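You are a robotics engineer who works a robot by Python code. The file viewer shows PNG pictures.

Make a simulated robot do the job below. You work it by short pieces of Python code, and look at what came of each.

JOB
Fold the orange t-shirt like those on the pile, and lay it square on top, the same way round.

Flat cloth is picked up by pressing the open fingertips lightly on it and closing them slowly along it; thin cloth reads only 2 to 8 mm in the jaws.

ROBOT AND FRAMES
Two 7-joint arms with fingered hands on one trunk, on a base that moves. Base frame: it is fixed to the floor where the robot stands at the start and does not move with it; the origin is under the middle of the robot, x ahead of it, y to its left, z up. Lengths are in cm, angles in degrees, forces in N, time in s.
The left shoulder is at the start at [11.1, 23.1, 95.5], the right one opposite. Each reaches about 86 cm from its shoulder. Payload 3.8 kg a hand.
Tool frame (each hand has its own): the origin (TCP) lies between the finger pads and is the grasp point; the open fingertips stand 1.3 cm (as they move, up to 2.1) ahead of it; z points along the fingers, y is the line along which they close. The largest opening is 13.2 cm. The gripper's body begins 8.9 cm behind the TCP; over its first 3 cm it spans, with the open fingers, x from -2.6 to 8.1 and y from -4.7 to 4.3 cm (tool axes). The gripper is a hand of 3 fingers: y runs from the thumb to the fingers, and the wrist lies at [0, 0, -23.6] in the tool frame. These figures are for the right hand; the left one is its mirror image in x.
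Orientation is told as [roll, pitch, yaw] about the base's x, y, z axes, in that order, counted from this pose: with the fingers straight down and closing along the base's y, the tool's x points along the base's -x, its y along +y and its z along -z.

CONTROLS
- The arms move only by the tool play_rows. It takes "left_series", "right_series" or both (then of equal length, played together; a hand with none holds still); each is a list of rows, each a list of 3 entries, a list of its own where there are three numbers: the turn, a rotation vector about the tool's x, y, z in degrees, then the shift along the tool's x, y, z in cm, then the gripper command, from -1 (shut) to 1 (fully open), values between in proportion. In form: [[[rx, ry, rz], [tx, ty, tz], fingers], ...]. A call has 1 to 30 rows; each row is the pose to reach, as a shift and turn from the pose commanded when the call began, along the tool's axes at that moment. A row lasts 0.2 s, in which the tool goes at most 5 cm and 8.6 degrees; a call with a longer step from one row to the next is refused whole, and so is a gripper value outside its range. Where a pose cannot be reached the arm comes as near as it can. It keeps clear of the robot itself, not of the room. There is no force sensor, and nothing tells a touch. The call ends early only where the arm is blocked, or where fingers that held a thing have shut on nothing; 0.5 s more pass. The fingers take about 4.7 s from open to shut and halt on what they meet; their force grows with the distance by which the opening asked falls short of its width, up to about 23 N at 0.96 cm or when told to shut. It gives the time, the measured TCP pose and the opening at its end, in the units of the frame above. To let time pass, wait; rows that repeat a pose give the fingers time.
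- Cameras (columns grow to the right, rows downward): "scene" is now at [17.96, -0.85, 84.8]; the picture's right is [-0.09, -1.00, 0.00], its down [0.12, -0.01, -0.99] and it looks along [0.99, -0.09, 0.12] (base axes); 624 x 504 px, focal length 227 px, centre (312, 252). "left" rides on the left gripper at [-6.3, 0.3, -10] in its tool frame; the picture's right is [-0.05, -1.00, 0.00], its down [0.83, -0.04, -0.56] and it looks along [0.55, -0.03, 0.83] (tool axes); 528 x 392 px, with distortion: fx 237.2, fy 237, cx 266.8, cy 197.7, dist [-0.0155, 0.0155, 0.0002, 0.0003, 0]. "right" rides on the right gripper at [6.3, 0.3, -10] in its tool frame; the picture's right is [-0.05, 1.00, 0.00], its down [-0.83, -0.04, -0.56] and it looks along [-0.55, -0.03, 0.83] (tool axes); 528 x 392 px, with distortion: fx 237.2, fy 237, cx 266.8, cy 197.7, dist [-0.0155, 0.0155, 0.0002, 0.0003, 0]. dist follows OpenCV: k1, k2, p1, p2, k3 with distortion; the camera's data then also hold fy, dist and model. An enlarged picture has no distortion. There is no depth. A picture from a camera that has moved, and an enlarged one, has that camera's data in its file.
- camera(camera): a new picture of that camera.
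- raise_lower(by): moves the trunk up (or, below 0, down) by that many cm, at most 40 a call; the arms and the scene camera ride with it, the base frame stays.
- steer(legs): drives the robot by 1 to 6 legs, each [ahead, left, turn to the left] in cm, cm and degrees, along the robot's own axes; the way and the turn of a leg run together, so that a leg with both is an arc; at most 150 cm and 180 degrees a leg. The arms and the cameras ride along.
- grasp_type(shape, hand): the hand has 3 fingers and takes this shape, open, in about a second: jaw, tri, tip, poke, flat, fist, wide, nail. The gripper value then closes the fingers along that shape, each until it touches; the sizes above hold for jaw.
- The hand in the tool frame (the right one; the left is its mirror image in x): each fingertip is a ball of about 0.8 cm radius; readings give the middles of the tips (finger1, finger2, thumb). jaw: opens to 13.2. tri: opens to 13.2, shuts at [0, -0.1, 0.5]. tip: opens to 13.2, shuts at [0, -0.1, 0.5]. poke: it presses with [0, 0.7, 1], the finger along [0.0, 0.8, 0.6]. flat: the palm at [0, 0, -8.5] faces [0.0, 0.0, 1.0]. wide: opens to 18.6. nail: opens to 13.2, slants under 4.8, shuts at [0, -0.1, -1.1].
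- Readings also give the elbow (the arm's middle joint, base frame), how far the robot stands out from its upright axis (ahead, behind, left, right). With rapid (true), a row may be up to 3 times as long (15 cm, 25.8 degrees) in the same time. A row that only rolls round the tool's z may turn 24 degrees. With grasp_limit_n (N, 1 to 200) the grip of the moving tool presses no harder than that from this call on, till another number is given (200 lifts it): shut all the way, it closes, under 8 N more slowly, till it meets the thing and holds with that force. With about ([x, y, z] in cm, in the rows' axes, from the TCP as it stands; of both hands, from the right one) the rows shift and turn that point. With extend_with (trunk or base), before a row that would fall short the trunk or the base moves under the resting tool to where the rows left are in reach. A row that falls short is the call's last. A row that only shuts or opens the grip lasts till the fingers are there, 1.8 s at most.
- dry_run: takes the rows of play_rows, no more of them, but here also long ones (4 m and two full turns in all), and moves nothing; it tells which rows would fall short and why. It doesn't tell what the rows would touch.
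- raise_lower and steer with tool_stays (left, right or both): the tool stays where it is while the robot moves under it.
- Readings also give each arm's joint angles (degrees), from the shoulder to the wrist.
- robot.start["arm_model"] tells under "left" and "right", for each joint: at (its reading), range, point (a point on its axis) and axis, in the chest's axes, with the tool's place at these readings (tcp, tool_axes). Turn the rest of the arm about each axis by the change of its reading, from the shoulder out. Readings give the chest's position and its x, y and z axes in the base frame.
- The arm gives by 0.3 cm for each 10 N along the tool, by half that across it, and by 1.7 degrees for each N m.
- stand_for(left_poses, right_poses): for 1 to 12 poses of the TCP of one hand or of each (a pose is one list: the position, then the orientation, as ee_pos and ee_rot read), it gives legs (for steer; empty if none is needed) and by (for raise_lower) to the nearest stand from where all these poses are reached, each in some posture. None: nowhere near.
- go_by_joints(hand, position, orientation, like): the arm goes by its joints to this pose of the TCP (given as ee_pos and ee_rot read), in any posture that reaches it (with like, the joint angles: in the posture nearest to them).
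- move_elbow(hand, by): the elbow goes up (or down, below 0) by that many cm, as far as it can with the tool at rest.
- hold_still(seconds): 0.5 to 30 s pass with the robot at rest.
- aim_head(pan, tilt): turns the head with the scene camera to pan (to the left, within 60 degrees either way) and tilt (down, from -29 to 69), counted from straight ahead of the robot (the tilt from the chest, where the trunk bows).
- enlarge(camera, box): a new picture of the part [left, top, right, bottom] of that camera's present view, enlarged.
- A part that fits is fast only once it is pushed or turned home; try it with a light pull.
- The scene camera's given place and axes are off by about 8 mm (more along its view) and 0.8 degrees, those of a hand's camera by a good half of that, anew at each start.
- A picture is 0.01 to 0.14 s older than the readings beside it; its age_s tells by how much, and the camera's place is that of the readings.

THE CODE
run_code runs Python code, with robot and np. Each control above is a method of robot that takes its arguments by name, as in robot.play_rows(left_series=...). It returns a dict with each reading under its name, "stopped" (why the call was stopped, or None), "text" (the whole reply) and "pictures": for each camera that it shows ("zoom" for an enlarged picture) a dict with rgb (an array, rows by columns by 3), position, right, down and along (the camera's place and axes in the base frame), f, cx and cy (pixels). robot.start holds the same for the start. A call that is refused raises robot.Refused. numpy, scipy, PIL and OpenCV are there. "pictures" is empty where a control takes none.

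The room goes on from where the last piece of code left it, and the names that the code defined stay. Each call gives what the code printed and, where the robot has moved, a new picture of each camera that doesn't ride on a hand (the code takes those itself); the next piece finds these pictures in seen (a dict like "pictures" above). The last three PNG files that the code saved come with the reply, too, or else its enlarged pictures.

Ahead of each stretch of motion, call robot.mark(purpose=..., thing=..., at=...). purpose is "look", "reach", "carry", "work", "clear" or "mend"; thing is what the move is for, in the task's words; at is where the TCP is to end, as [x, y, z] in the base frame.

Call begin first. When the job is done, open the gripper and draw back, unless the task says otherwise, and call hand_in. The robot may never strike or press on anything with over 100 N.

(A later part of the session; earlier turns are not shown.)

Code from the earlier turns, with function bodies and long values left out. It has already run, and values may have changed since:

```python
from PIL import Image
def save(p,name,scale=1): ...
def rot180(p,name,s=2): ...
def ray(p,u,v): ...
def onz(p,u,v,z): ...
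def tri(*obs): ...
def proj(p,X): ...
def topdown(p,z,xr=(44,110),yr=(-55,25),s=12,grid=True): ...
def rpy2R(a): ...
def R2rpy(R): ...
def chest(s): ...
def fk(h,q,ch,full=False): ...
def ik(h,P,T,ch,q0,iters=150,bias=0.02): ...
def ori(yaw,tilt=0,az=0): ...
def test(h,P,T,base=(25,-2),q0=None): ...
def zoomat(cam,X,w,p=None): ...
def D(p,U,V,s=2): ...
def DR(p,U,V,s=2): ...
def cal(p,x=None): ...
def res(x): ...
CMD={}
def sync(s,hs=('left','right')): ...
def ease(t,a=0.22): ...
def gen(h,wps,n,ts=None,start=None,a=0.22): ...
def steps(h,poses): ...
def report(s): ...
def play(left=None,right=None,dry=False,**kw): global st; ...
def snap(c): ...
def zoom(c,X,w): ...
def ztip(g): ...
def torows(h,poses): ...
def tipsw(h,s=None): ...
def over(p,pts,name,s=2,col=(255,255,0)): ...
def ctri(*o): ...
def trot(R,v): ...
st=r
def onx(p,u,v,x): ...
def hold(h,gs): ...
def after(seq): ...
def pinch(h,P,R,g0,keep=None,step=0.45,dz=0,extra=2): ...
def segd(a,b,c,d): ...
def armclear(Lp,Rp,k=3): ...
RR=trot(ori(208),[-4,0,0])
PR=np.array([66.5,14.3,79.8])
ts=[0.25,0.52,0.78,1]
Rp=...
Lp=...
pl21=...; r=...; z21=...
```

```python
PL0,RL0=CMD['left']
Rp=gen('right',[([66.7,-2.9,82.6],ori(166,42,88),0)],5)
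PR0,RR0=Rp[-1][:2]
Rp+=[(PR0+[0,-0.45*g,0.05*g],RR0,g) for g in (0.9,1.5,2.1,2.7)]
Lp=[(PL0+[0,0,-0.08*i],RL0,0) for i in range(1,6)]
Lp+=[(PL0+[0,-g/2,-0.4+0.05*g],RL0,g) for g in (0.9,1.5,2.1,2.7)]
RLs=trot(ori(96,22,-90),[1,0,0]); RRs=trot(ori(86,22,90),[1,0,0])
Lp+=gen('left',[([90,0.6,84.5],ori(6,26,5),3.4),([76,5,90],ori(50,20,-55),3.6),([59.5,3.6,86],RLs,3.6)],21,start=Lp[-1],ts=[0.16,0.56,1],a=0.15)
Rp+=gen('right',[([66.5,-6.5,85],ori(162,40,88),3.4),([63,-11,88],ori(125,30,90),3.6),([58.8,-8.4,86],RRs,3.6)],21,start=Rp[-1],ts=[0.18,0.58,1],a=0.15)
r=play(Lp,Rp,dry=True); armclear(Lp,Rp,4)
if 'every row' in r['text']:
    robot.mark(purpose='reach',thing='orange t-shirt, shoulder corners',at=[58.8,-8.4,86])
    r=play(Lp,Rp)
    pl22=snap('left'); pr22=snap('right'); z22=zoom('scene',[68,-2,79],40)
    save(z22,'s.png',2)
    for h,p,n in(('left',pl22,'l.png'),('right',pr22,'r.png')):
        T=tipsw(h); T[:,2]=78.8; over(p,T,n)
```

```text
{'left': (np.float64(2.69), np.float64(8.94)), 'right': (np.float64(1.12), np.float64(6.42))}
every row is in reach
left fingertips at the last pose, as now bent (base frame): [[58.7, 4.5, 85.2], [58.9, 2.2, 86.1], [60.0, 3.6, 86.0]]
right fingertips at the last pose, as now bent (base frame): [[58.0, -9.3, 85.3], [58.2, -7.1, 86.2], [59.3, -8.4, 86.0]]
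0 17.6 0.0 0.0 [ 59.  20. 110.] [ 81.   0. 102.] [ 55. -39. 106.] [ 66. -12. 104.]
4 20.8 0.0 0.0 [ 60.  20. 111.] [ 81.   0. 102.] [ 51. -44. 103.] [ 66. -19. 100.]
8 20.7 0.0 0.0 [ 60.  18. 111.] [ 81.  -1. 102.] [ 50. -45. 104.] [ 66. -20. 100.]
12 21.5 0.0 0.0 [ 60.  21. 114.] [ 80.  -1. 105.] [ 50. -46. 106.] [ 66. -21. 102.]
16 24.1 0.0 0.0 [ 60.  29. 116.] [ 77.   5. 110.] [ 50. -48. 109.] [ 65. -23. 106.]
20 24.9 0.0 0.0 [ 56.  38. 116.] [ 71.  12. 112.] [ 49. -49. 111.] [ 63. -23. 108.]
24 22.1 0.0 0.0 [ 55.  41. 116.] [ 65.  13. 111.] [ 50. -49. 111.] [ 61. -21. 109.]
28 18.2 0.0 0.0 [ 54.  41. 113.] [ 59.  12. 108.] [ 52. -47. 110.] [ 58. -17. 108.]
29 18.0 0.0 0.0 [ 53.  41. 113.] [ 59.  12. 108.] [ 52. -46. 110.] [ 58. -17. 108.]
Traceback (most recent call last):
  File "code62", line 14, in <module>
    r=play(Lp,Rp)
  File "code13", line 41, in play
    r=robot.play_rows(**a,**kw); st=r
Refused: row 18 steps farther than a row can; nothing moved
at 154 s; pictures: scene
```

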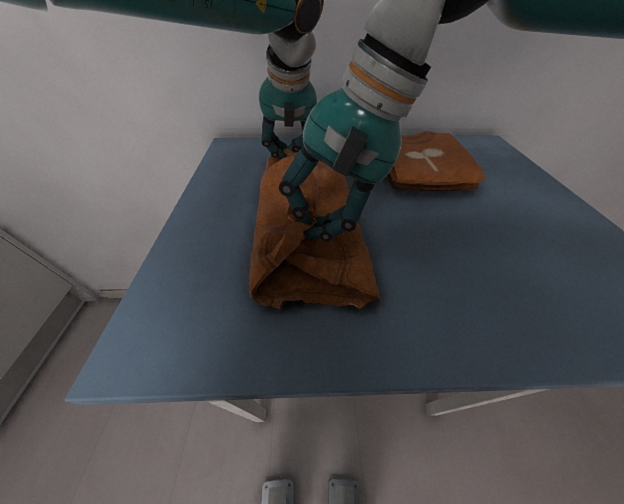

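```python
Lp=Lp[:9]
Lp+=gen('left',[([90,0.6,84.5],ori(12,26,3),3.4),([76,5,90],ori(50,20,-50),3.6),([59.5,3.6,86],RLs,3.6)],21,start=Lp[-1],ts=[0.15,0.56,1],a=0.14)
print(steps('left',Lp))
r=play(Lp,Rp,dry=True)
if 'every row' in r['text'] and steps('left',Lp)[1]<8.5:
    robot.mark(purpose='reach',thing='orange t-shirt, shoulder corners',at=[58.8,-8.4,86])
    r=play(Lp,Rp)
    pl22=snap('left'); pr22=snap('right'); z22=zoom('scene',[68,-2,79],40)
    save(z22,'s.png',2)
    for h,p,n in(('left',pl22,'l.png'),('right',pr22,'r.png')):
        T=tipsw(h); T[:,2]=78.8; over(p,T,n)
```

```text
(np.float64(2.58), np.float64(7.04))
{'left': (np.float64(2.58), np.float64(7.04)), 'right': (np.float64(1.12), np.float64(6.42))}
every row is in reach
left fingertips at the last pose, as now bent (base frame): [[58.7, 4.5, 85.2], [58.9, 2.2, 86.1], [60.0, 3.6, 86.0]]
right fingertips at the last pose, as now bent (base frame): [[58.0, -9.3, 85.3], [58.2, -7.1, 86.2], [59.3, -8.4, 86.0]]
t 160.4 stopped None
left [59.54, 3.56, 86.06] cmd [59.5  3.6 86. ] rot [1.4, 21.9, 96.6] gap 3.54 q [41.2, 36.0, -36.2, 124.3, -118.0, 95.9, 76.5] elb [46.69, 36.89, 96.09] tips [[-1.13, 2.64, 0.55], [1.24, 2.59, 0.47], [0.06, -2.74, 0.39]]
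right [58.77, -8.35, 86.08] cmd [58.8 -8.4 86. ] rot [0.7, -21.7, 85.6] gap 3.39 q [55.1, 51.0, -54.9, 126.7, -109.9, 76.9, 83.5] elb [50.3, -45.7, 104.79] tips [[1.28, 2.63, 0.57], [-1.16, 2.51, 0.6], [-0.05, -2.7, 0.42]]
at 160 s; pictures: scene, s.png, l.png, r.png
```

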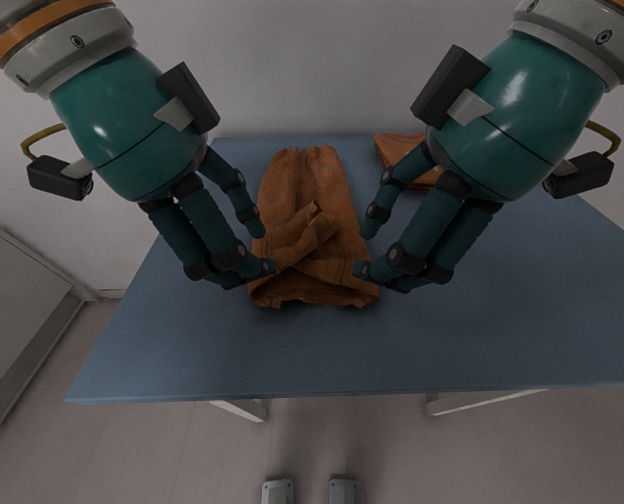

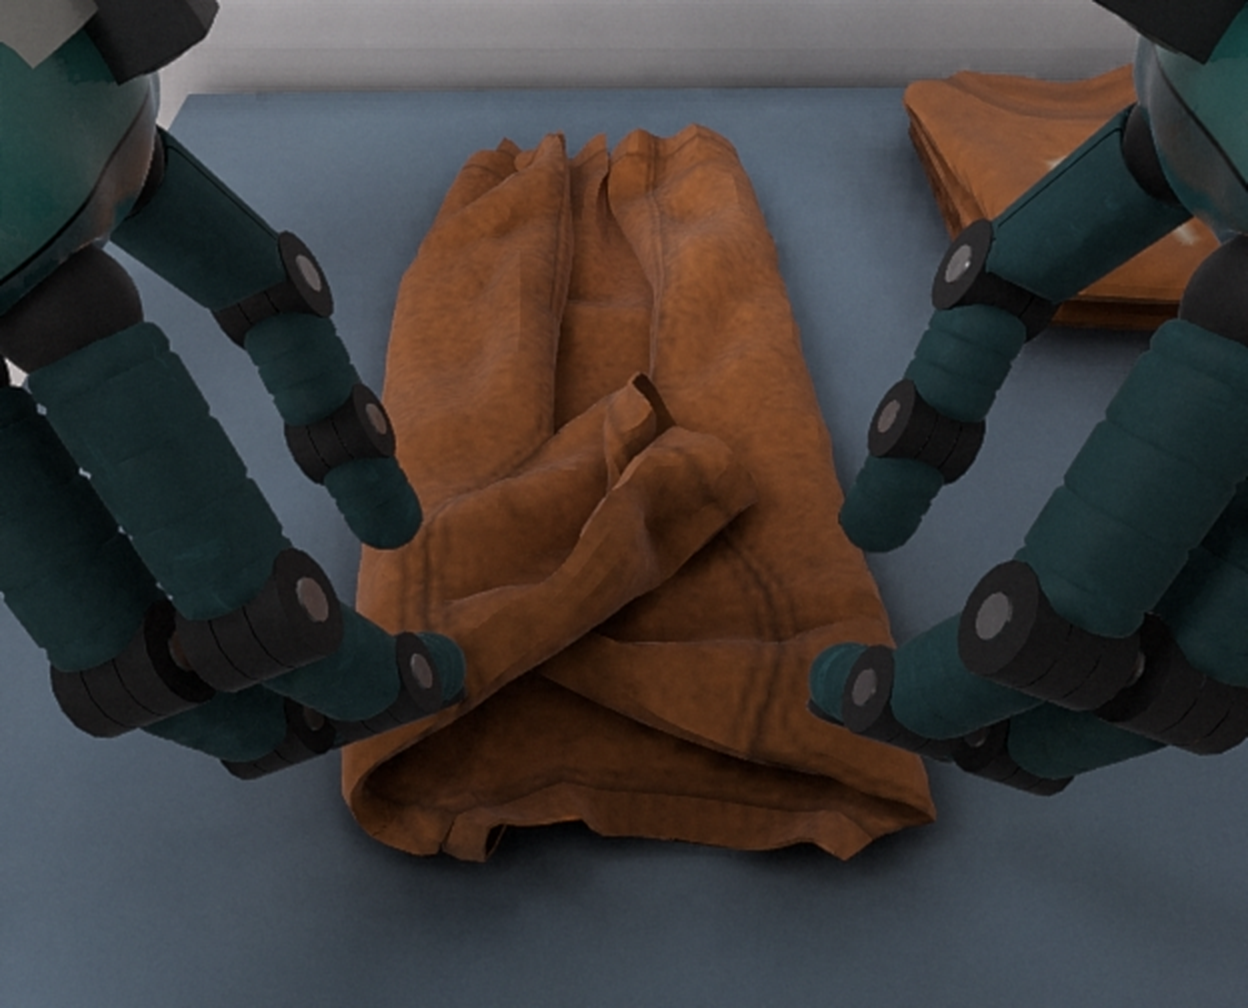

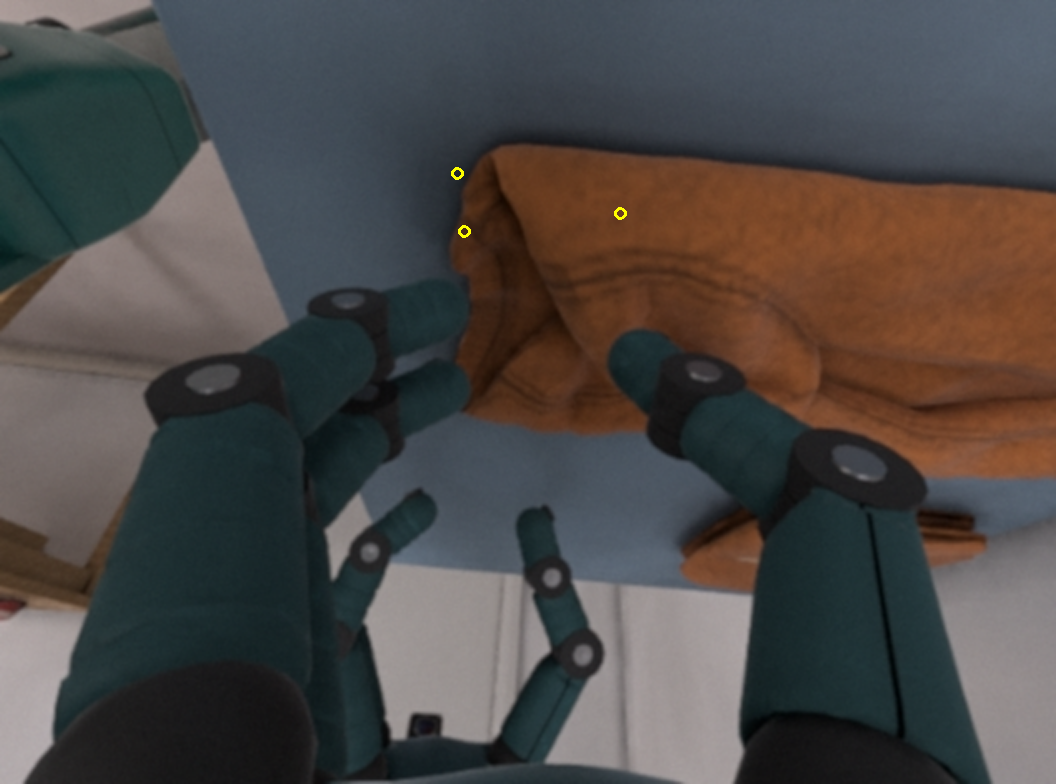

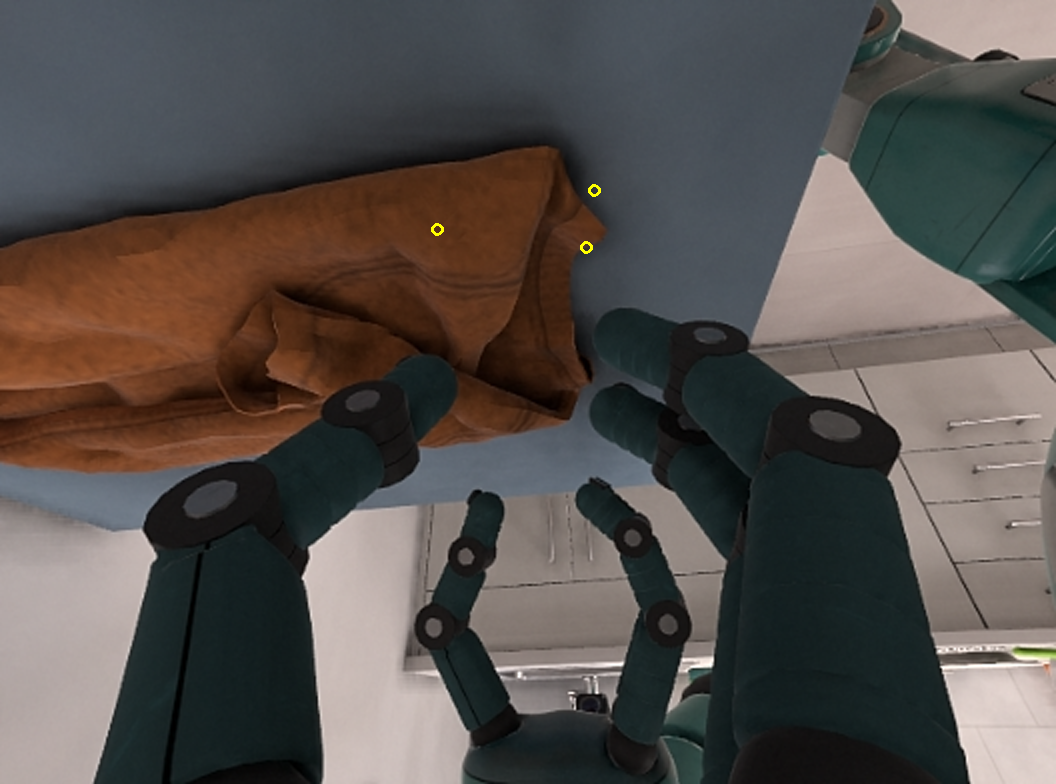

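```python
RLs=trot(ori(96,20,-90),[1.5,0,0]); RRs=trot(ori(86,20,90),[1.5,0,0])
PL=np.array([58.3,3.2,80.1]); PR=np.array([57.8,-8.5,79.95])
Lp=gen('left',[(PL+[0,0,2],RLs,3.6),(PL,RLs,3.6)],8,ts=[0.6,1]); Rp=gen('right',[(PR+[0,0,2],RRs,3.6),(PR,RRs,3.6)],8,ts=[0.6,1])
r=play(Lp,Rp,dry=True)
if 'every row' in r['text']:
    robot.mark(purpose='reach',thing='orange t-shirt, shoulder corners',at=PR.tolist())
    r=play(Lp,Rp)
    print(tipsw('left').round(2),tipsw('right').round(2))
    save(snap('left'),'l.png',2); save(snap('right'),'r.png',2); save(zoom('scene',[60,-2.5,79],26),'s.png',2)
```

```text
{'left': (np.float64(1.14), np.float64(0.66)), 'right': (np.float64(1.15), np.float64(0.66))}
every row is in reach
left fingertips at the last pose, as now bent (base frame): [[55.6, 3.9, 79.3], [55.9, 1.6, 80.1], [61.0, 3.4, 79.8]]
right fingertips at the last pose, as now bent (base frame): [[55.1, -9.2, 79.0], [55.4, -6.9, 79.8], [60.5, -8.5, 79.6]]
t 162.3 stopped None
left [58.36, 3.22, 80.2] cmd [58.3  3.2 80.1] rot [0.8, 19.8, 96.3] gap 3.54 q [36.9, 35.1, -42.6, 121.4, -126.2, 91.0, 74.2] elb [44.51, 36.71, 94.2] tips [[-1.13, 2.64, 0.55], [1.24, 2.59, 0.47], [0.06, -2.74, 0.39]]
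right [57.76, -8.46, 80.01] cmd [57.8  -8.5  79.95] rot [0.1, -20.2, 86.0] gap 3.39 q [49.9, 48.5, -60.1, 123.6, -118.9, 73.7, 81.7] elb [48.59, -45.2, 101.8] tips [[1.28, 2.63, 0.57], [-1.16, 2.51, 0.6], [-0.05, -2.7, 0.42]]
[[55.63  3.81 79.33]
 [55.92  1.63 80.21]
 [61.1   3.32 79.82]] [[55.07 -9.28 79.04]
 [55.35 -6.99 79.85]
 [60.47 -8.46 79.63]]
at 162 s; pictures: scene, l.png, r.png, s.png
```

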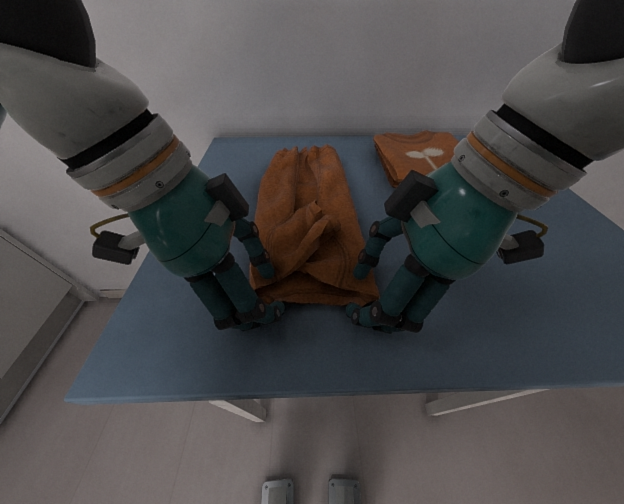

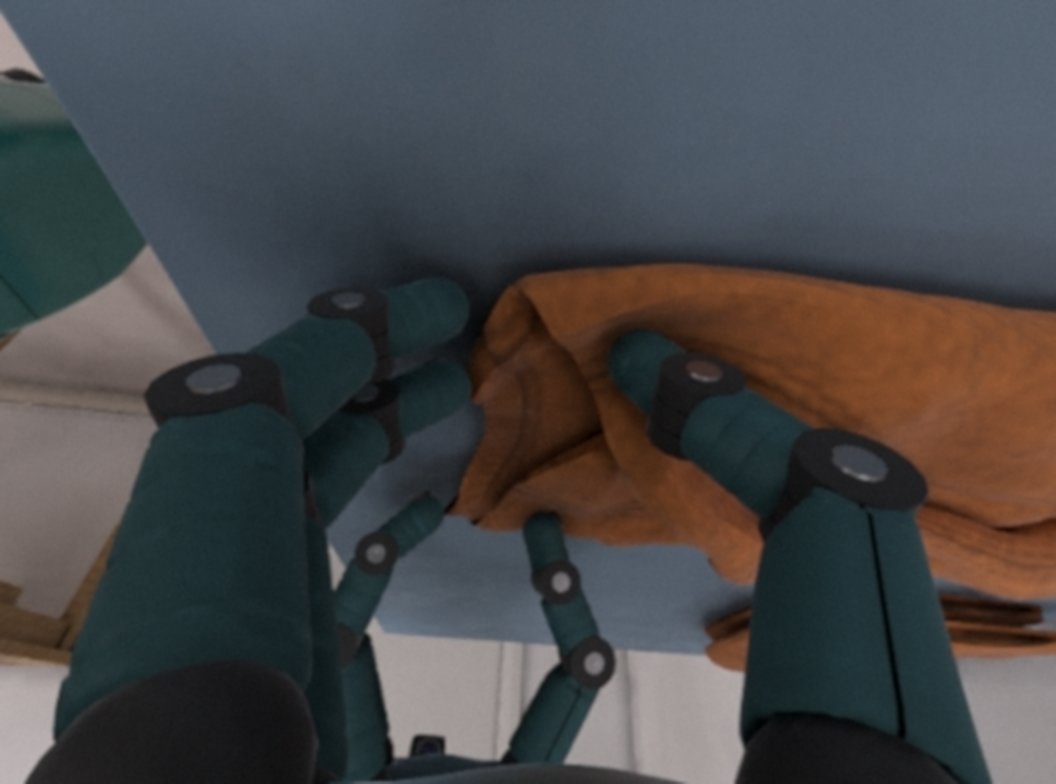

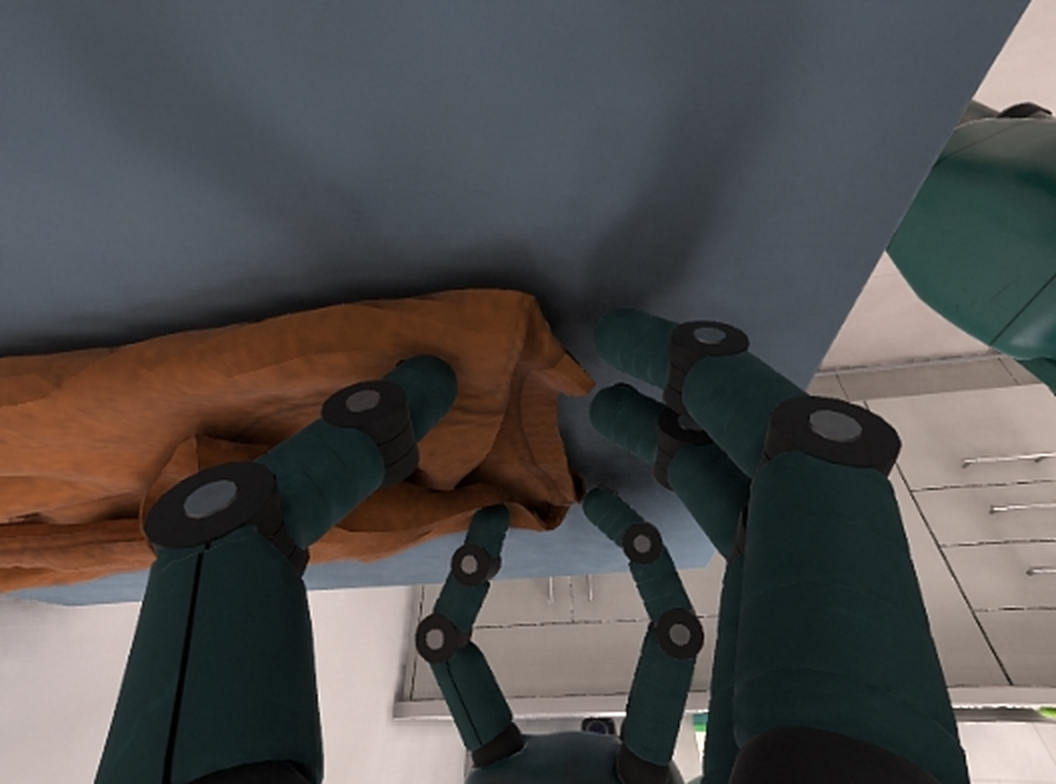

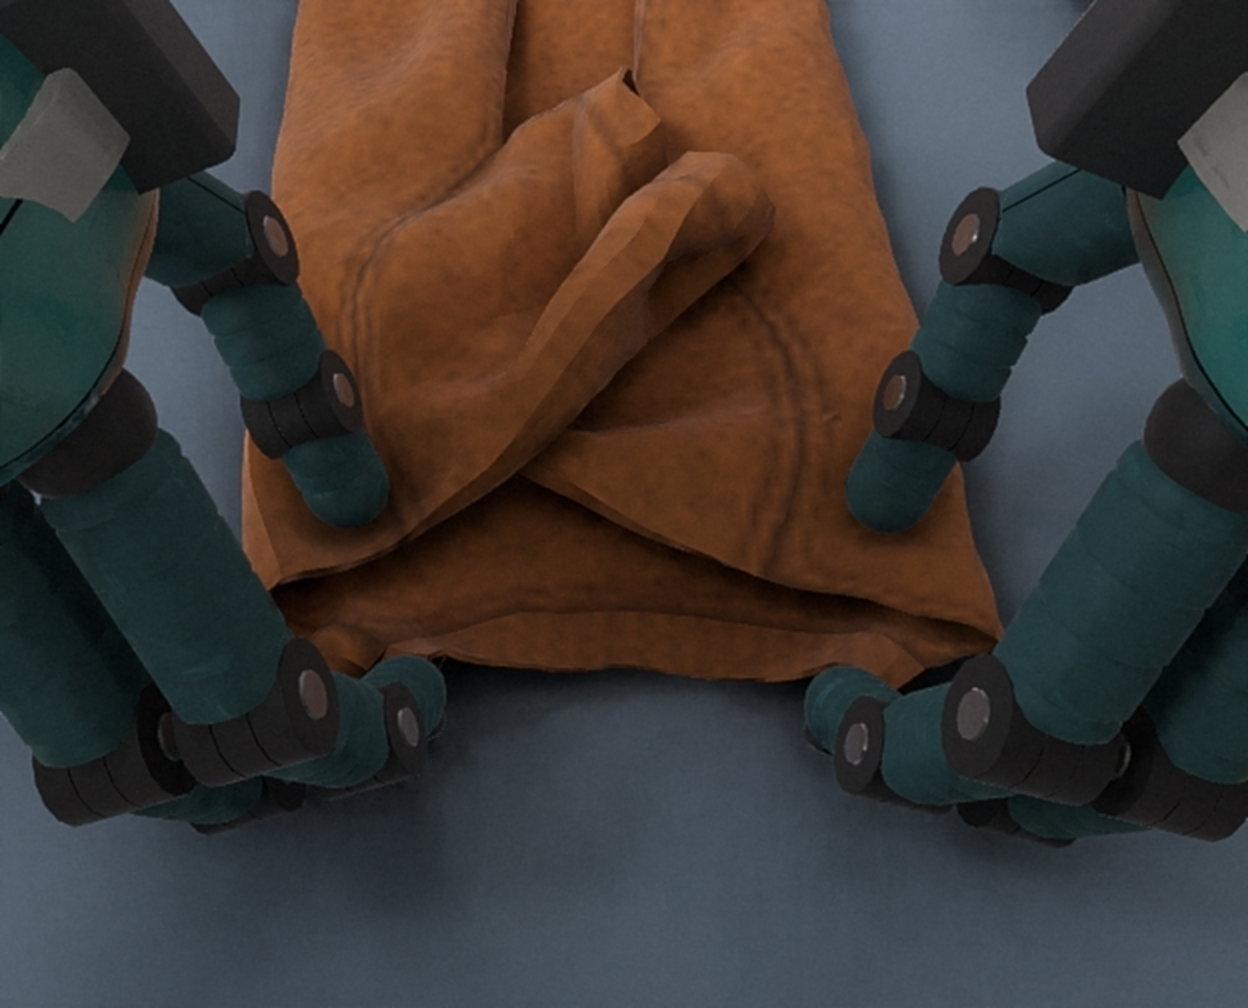

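```python
PL=np.array([58.4,3.3,79.9]); PR=np.array([57.8,-8.5,79.72])
Lp=[(PL,RLs,3.6)]+pinch('left',PL,RLs,3.6,'thumb',dz=-0.08); Rp=[(PR,RRs,3.6)]+pinch('right',PR,RRs,3.6,'thumb',dz=-0.08)
r=play(Lp,Rp)
print(tipsw('left').round(2),tipsw('right').round(2))
save(snap('left'),'l.png',2); save(snap('right'),'r.png',2); save(zoom('scene',[62,-2.5,79],28),'s.png',2)
```

```text
t 165.3 stopped None
left [59.99, 3.53, 80.05] cmd [59.99  3.47 79.82] rot [0.8, 19.8, 96.4] gap 0.24 q [38.1, 35.1, -41.8, 118.3, -125.0, 90.1, 72.0] elb [45.11, 36.59, 94.59] tips [[-1.14, 0.77, 0.44], [1.2, 0.23, 0.21], [-0.02, -0.33, 0.13]]
right [59.34, -8.56, 79.7] cmd [59.4  -8.62 79.64] rot [0.1, -20.2, 86.0] gap 0.21 q [50.6, 48.0, -59.7, 120.3, -117.4, 72.9, 79.2] elb [49.01, -45.0, 102.01] tips [[1.22, 0.75, 0.38], [-1.13, 0.1, 0.17], [0.07, -0.15, 0.03]]
[[59.12  4.36 79.26]
 [59.89  2.31 80.26]
 [60.32  3.54 79.92]] [[58.52 -9.52 78.92]
 [59.32 -7.44 79.93]
 [59.49 -8.63 79.65]]
at 165 s; pictures: scene, l.png, r.png, s.png
```

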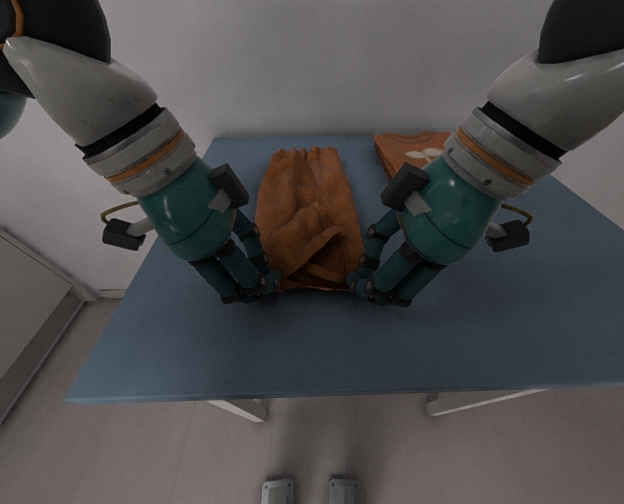

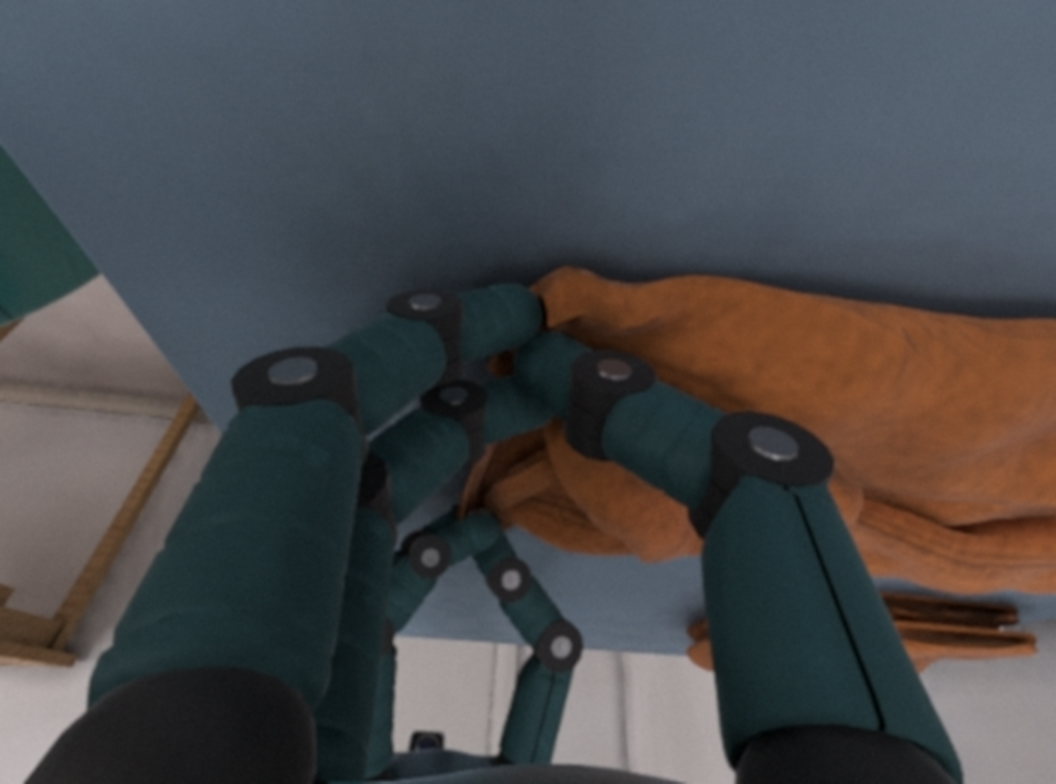

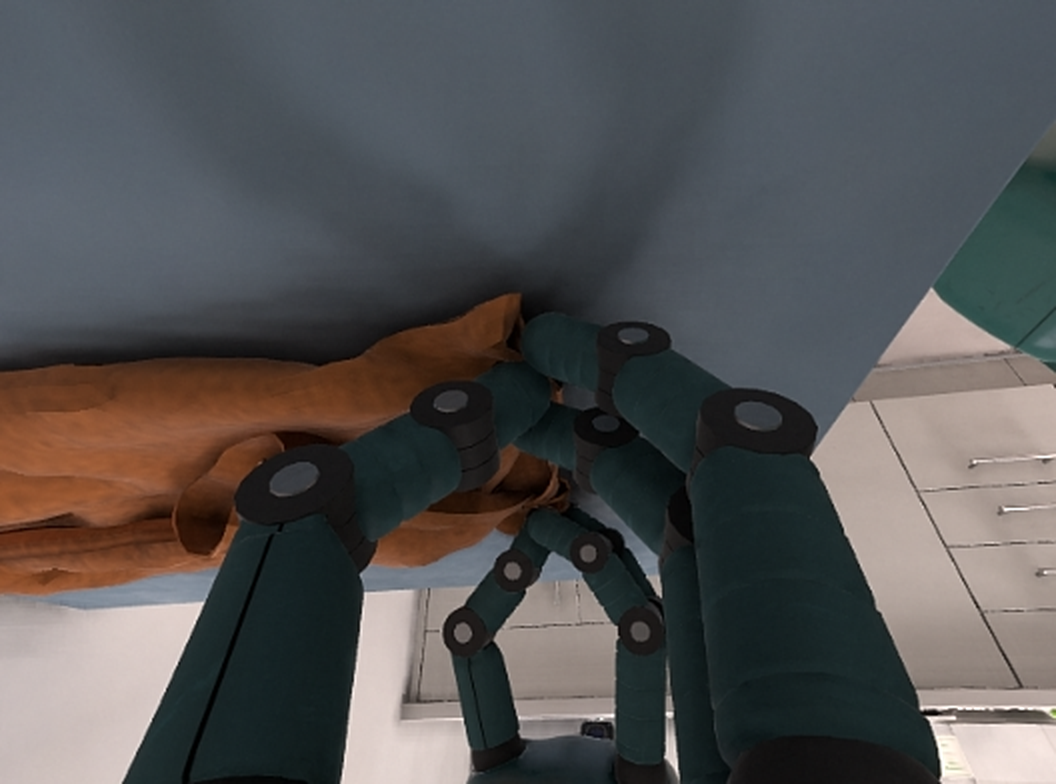

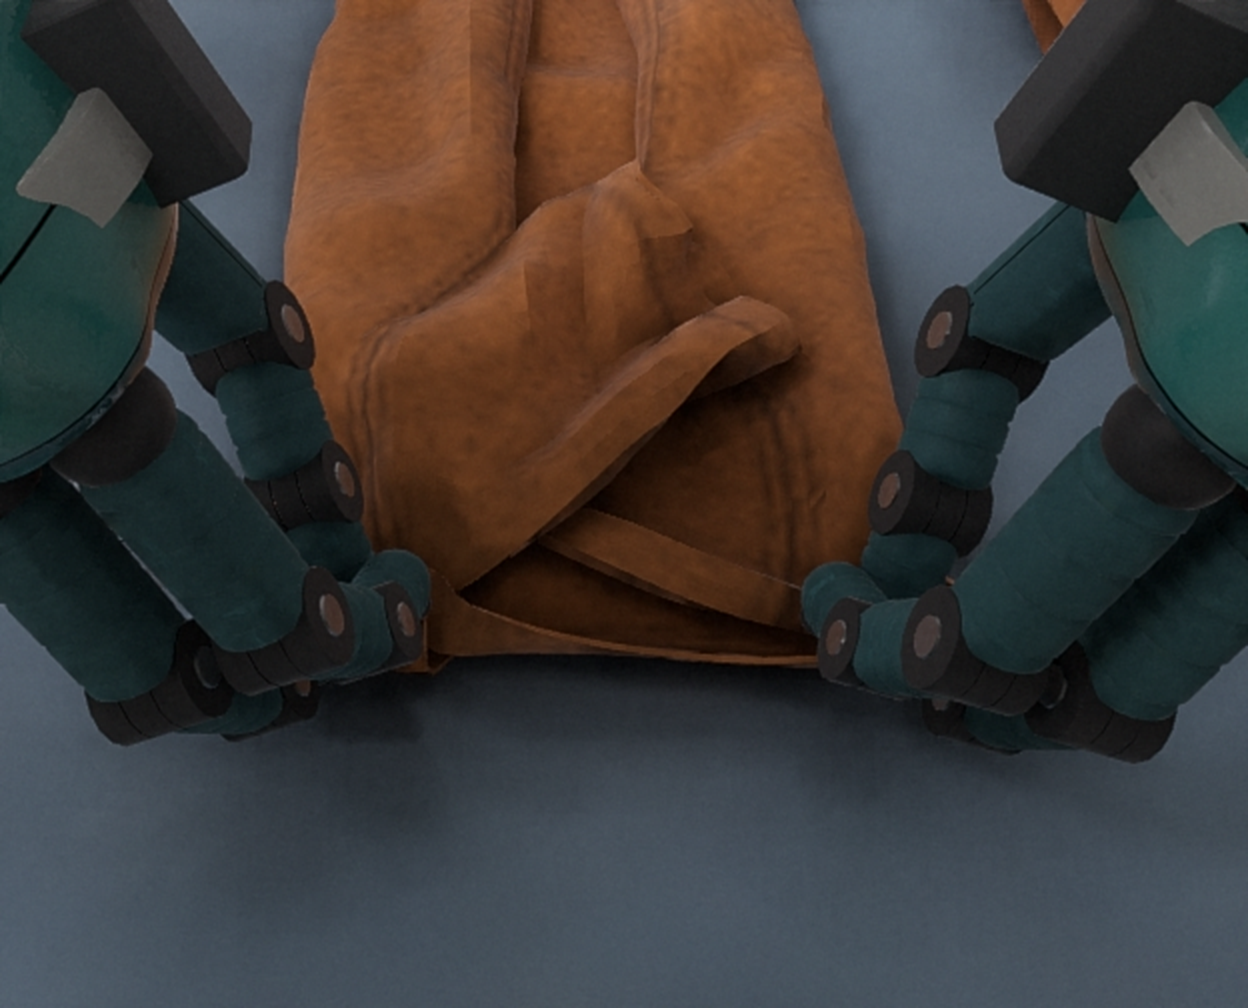

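```python
Lp=gen('left',[([60.2,3.5,84],RLs,0)],7); Rp=gen('right',[([59.6,-8.55,83.7],RRs,0)],7)
robot.mark(purpose='work',thing='orange t-shirt, fold in half',at=[59.6,-8.55,83.7])
r=play(Lp,Rp)
save(snap('left'),'l.png',2); save(snap('right'),'r.png',2); save(zoom('scene',[62,-2.5,80],28),'s.png',2)
```

```text
t 167.0 stopped None
left [60.22, 3.53, 84.06] cmd [60.2  3.5 84. ] rot [0.8, 19.8, 96.4] gap 0.0 q [41.6, 35.5, -39.1, 121.4, -120.8, 94.8, 75.4] elb [46.8, 36.51, 96.01] tips [[-1.23, 0.72, 0.45], [1.16, 0.26, 0.25], [-0.02, -0.39, 0.2]]
right [59.56, -8.49, 83.78] cmd [59.6  -8.55 83.7 ] rot [0.1, -20.2, 85.9] gap 0.21 q [54.5, 49.6, -57.4, 123.6, -112.7, 76.0, 81.9] elb [50.2, -45.2, 104.09] tips [[1.25, 0.67, 0.44], [-1.13, 0.1, 0.17], [0.07, -0.15, 0.03]]
at 167 s; pictures: scene, l.png, r.png, s.png
```

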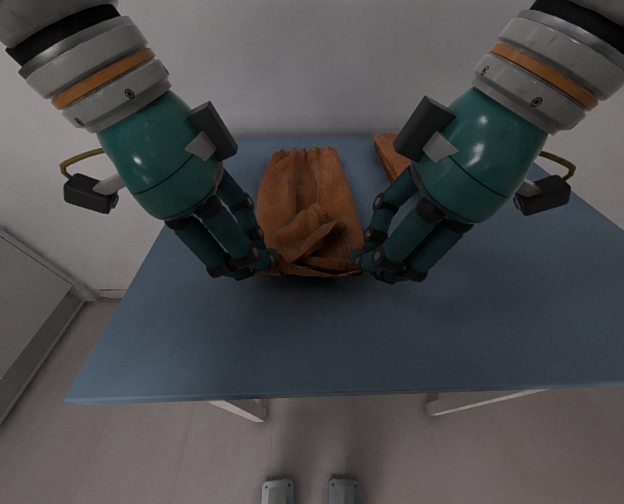

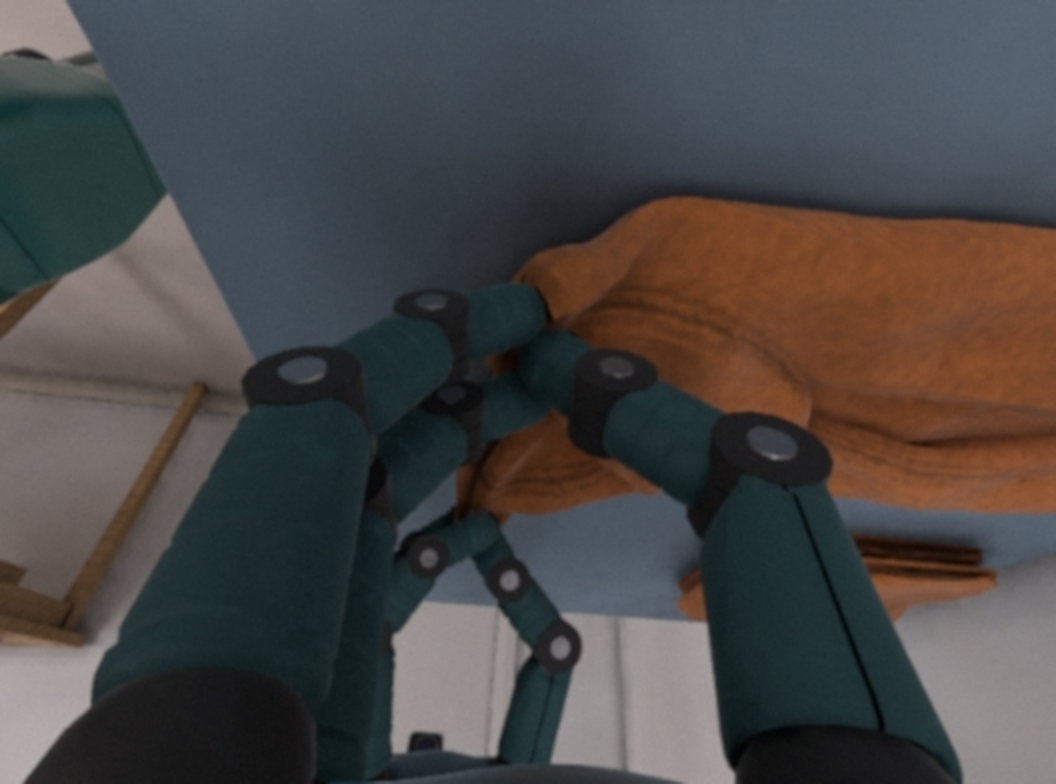

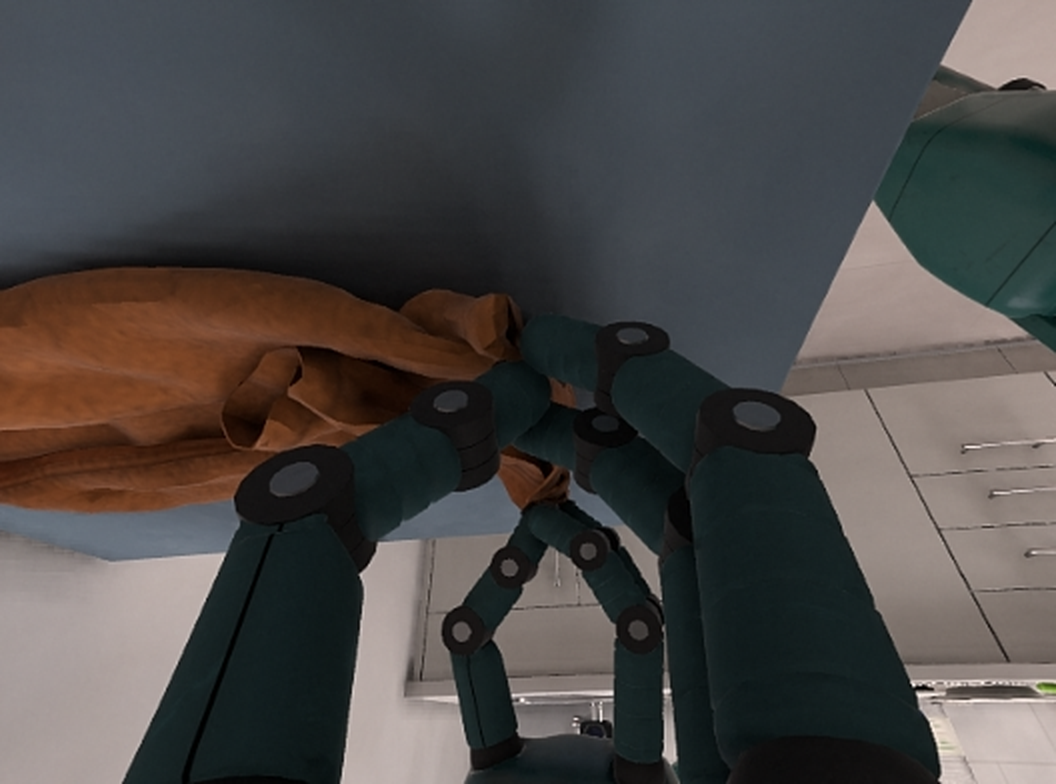

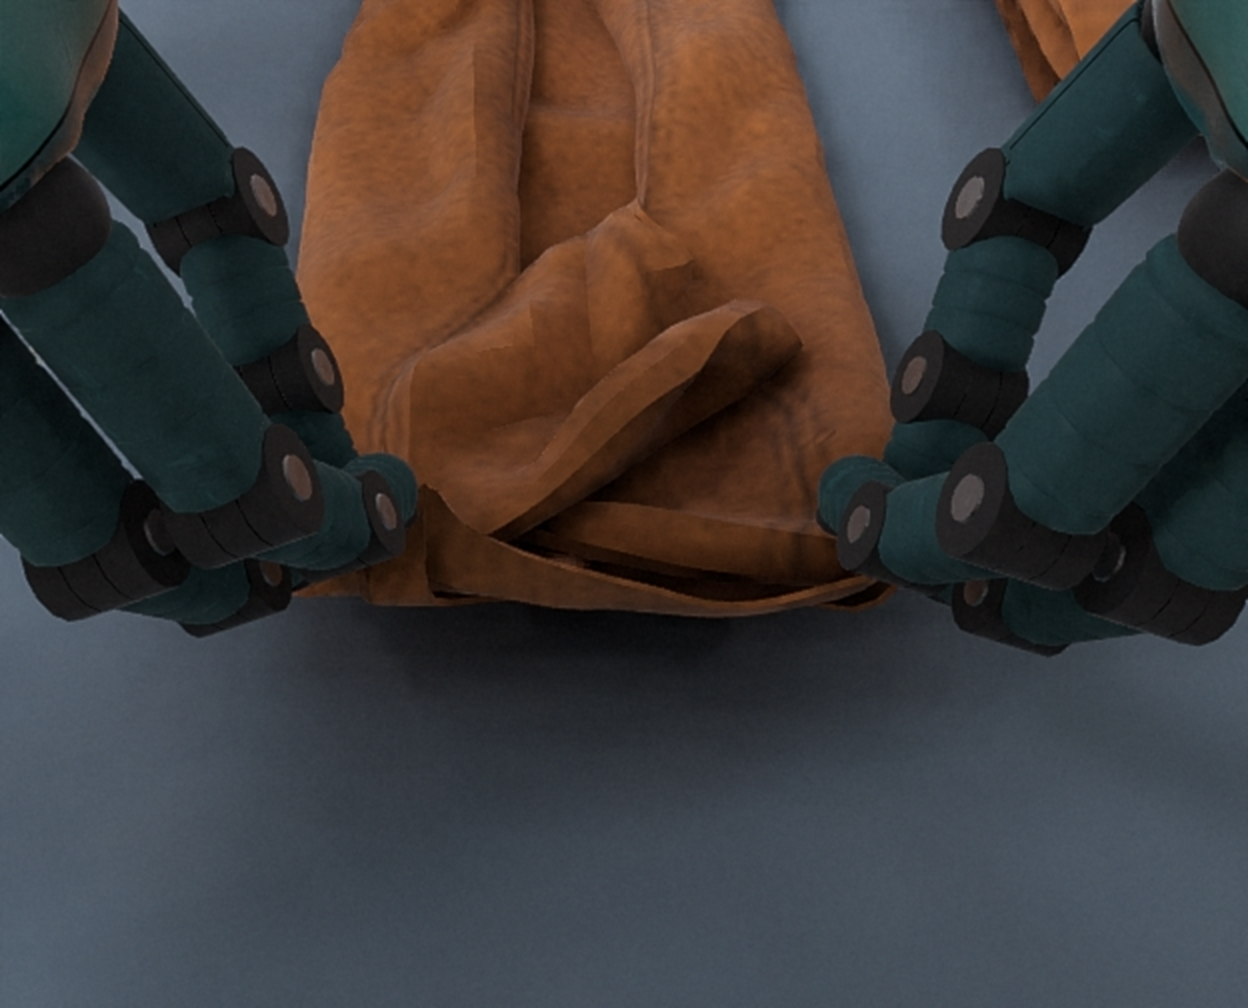

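```python
report(st)
z23=zoom('scene',[84,-1,79],30); save(z23,'s.png',2)
Image.fromarray(topdown(cal(z23),79.2,xr=(66,100),yr=(-15,12),s=26)).save('t1.png')
ts=[0.22,0.5,0.78,1]
Lp=gen('left',[([64.5,3.8,90],ori(94,22,-75),0),([75,4.5,94],ori(92,27,-55),0),([86.5,5.1,89.8],ori(90,33,-42),0),([93.2,5.3,83.2],ori(88,36,-38),0)],26,ts=ts,a=0.18)
Rp=gen('right',[([64.1,-8.2,89.7],ori(87,22,75),0),([74.9,-7.4,93.7],ori(88,27,55),0),([86.6,-6.8,89.5],ori(89,33,42),0),([93.4,-6.6,82.9],ori(90,36,38),0)],26,ts=ts,a=0.18)
r=play(Lp,Rp,dry=True); armclear(Lp,Rp,6)
```

```text
t 167.0 stopped None
left [60.22, 3.53, 84.06] cmd [60.2  3.5 84. ] rot [0.8, 19.8, 96.4] gap 0.0 q [41.6, 35.5, -39.1, 121.4, -120.8, 94.8, 75.4] elb [46.8, 36.51, 96.01] tips [[-1.23, 0.72, 0.45], [1.16, 0.26, 0.25], [-0.02, -0.39, 0.2]]
right [59.56, -8.49, 83.78] cmd [59.6  -8.55 83.7 ] rot [0.1, -20.2, 85.9] gap 0.21 q [54.5, 49.6, -57.4, 123.6, -112.7, 76.0, 81.9] elb [50.2, -45.2, 104.09] tips [[1.25, 0.67, 0.44], [-1.13, 0.1, 0.17], [0.07, -0.15, 0.03]]
{'left': (np.float64(2.18), np.float64(1.89)), 'right': (np.float64(2.21), np.float64(1.84))}
every row is in reach
left fingertips at the last pose, as now bent (base frame): [[93.0, 6.2, 82.1], [92.9, 4.1, 83.3], [93.6, 5.3, 83.3]]
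right fingertips at the last pose, as now bent (base frame): [[93.1, -7.5, 81.8], [93.3, -5.4, 83.2], [93.6, -6.6, 83.0]]
0 17.5 0.0 0.0 [49. 38. 99.] [ 60.  12. 106.] [ 51. -45. 105.] [ 59. -17. 106.]
6 17.8 0.0 0.0 [ 52.  40. 105.] [ 62.  12. 112.] [ 53. -45. 110.] [ 62. -17. 112.]
12 17.9 0.0 0.0 [ 54.  39. 110.] [ 69.  13. 115.] [ 55. -43. 113.] [ 69. -16. 115.]
18 17.7 0.0 0.0 [ 56.  35. 109.] [ 77.  14. 110.] [ 58. -38. 111.] [ 77. -15. 109.]
24 17.7 0.0 0.0 [ 58.  30. 107.] [ 82.  14. 103.] [ 59. -32. 108.] [ 82. -15. 102.]
25 17.7 0.0 0.0 [ 58.  30. 108.] [ 82.  14. 102.] [ 59. -32. 109.] [ 82. -15. 102.]
at 167 s; pictures: scene, s.png, t1.png
```

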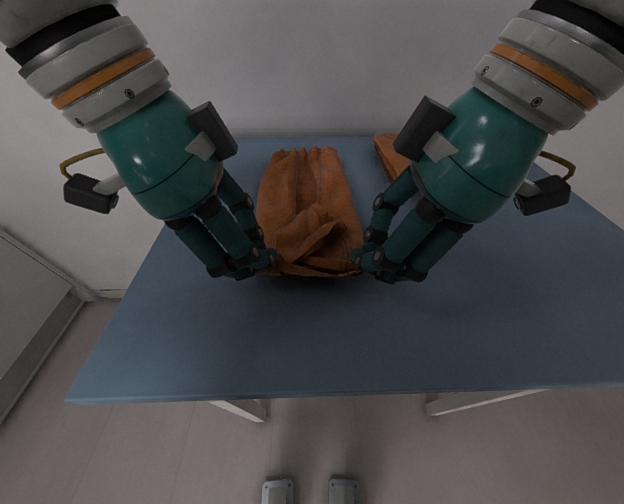

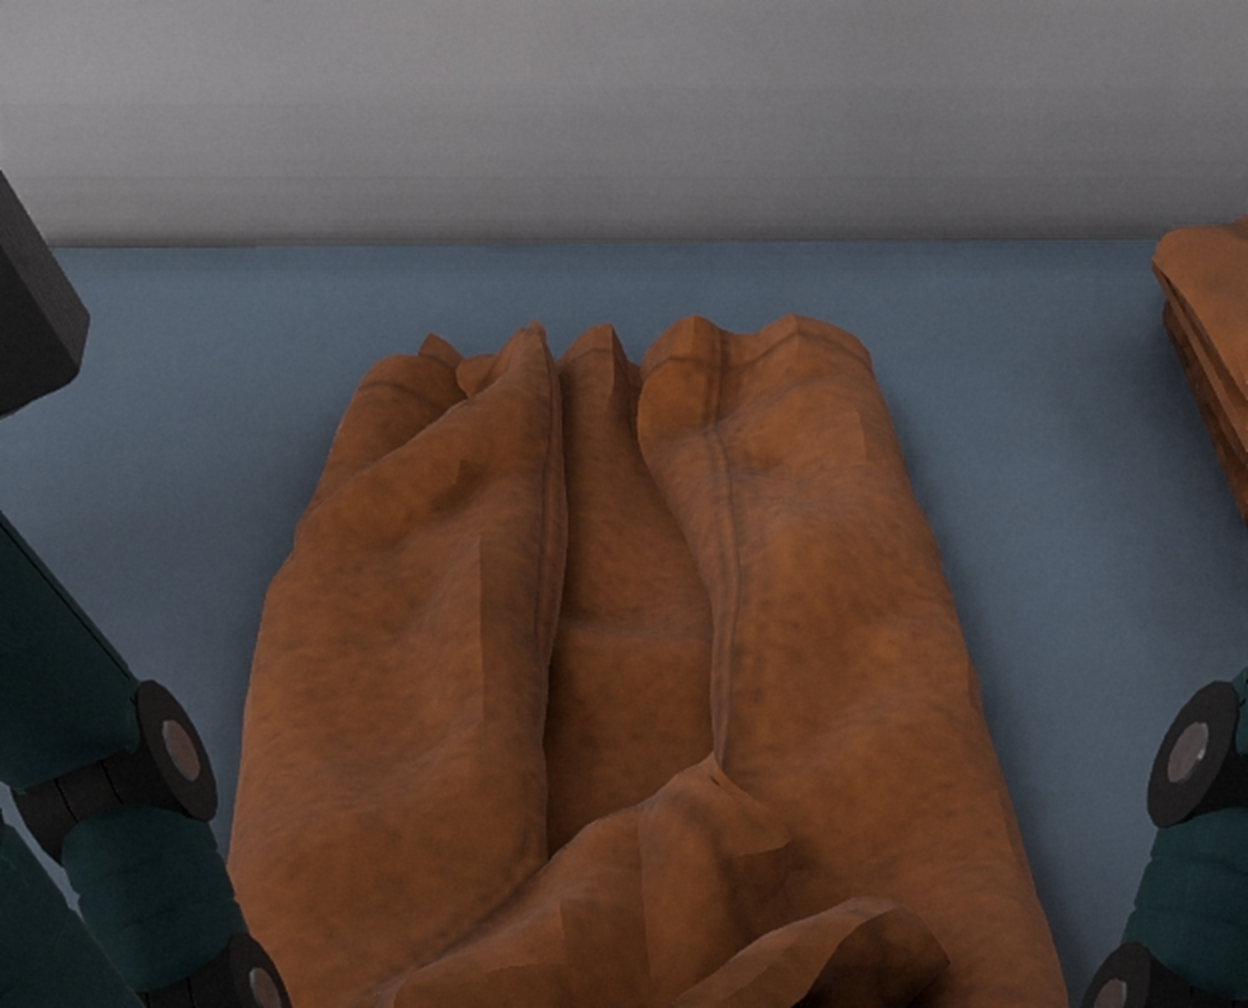

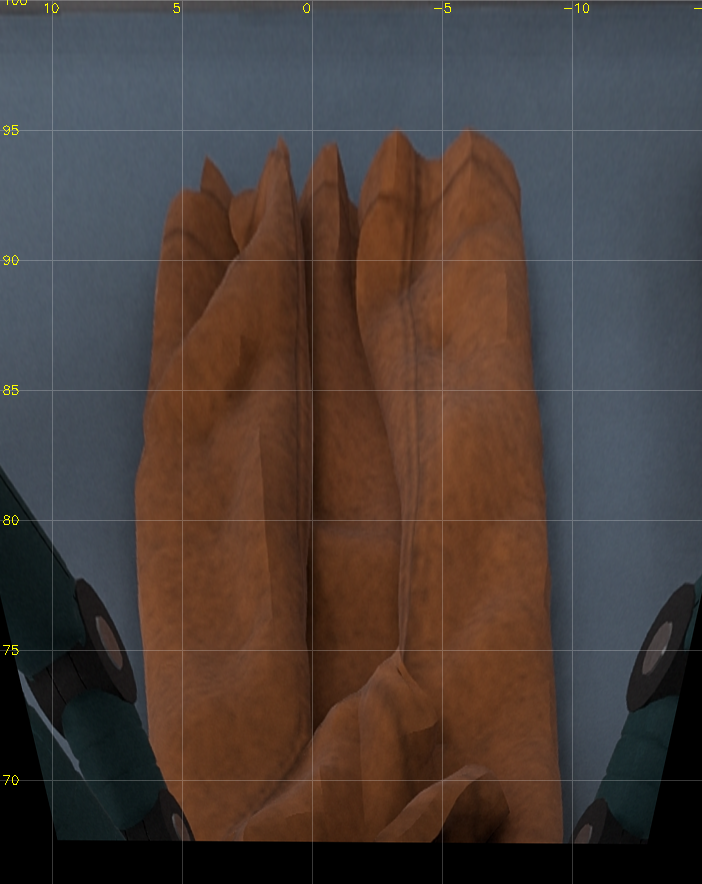

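```python
Lp=gen('left',[([64.5,3.7,90],ori(94,22,-75),0),([75,4.3,94],ori(92,27,-55),0),([86.2,4.7,89.8],ori(90,33,-42),0),([92.6,4.9,83.4],ori(88,36,-38),0)],26,ts=ts,a=0.18)
Rp=gen('right',[([64.1,-8.25,89.7],ori(87,22,75),0),([74.9,-7.6,93.7],ori(88,27,55),0),([86.3,-7.2,89.5],ori(89,33,42),0),([92.8,-7.0,83.1],ori(90,36,38),0)],26,ts=ts,a=0.18)
robot.mark(purpose='work',thing='orange t-shirt, fold in half',at=[92.8,-7,83.1])
r=play(Lp,Rp)
pl24=snap('left'); pr24=snap('right'); z24=zoom('scene',[84,-1,80],32)
save(pl24,'l.png',2); save(pr24,'r.png',2); save(z24,'s.png',2)
```

```text
t 172.7 stopped None
left [92.62, 4.92, 83.49] cmd [92.6  4.9 83.4] rot [-30.3, 20.4, 82.6] gap 0.0 q [62.7, 25.2, -38.0, 61.4, -127.2, 58.5, 31.3] elb [55.7, 28.21, 102.21] tips [[-1.23, 0.72, 0.45], [1.16, 0.26, 0.25], [-0.02, -0.39, 0.2]]
right [92.73, -6.96, 83.13] cmd [92.8 -7.  83.1] rot [-29.8, -21.4, 95.8] gap 0.0 q [69.7, 28.3, -55.0, 59.3, -117.2, 50.0, 40.1] elb [57.31, -32.5, 105.47] tips [[1.2, 0.74, 0.43], [-1.21, 0.07, 0.29], [0.07, -0.01, 0.04]]
at 173 s; pictures: scene, l.png, r.png, s.png
```

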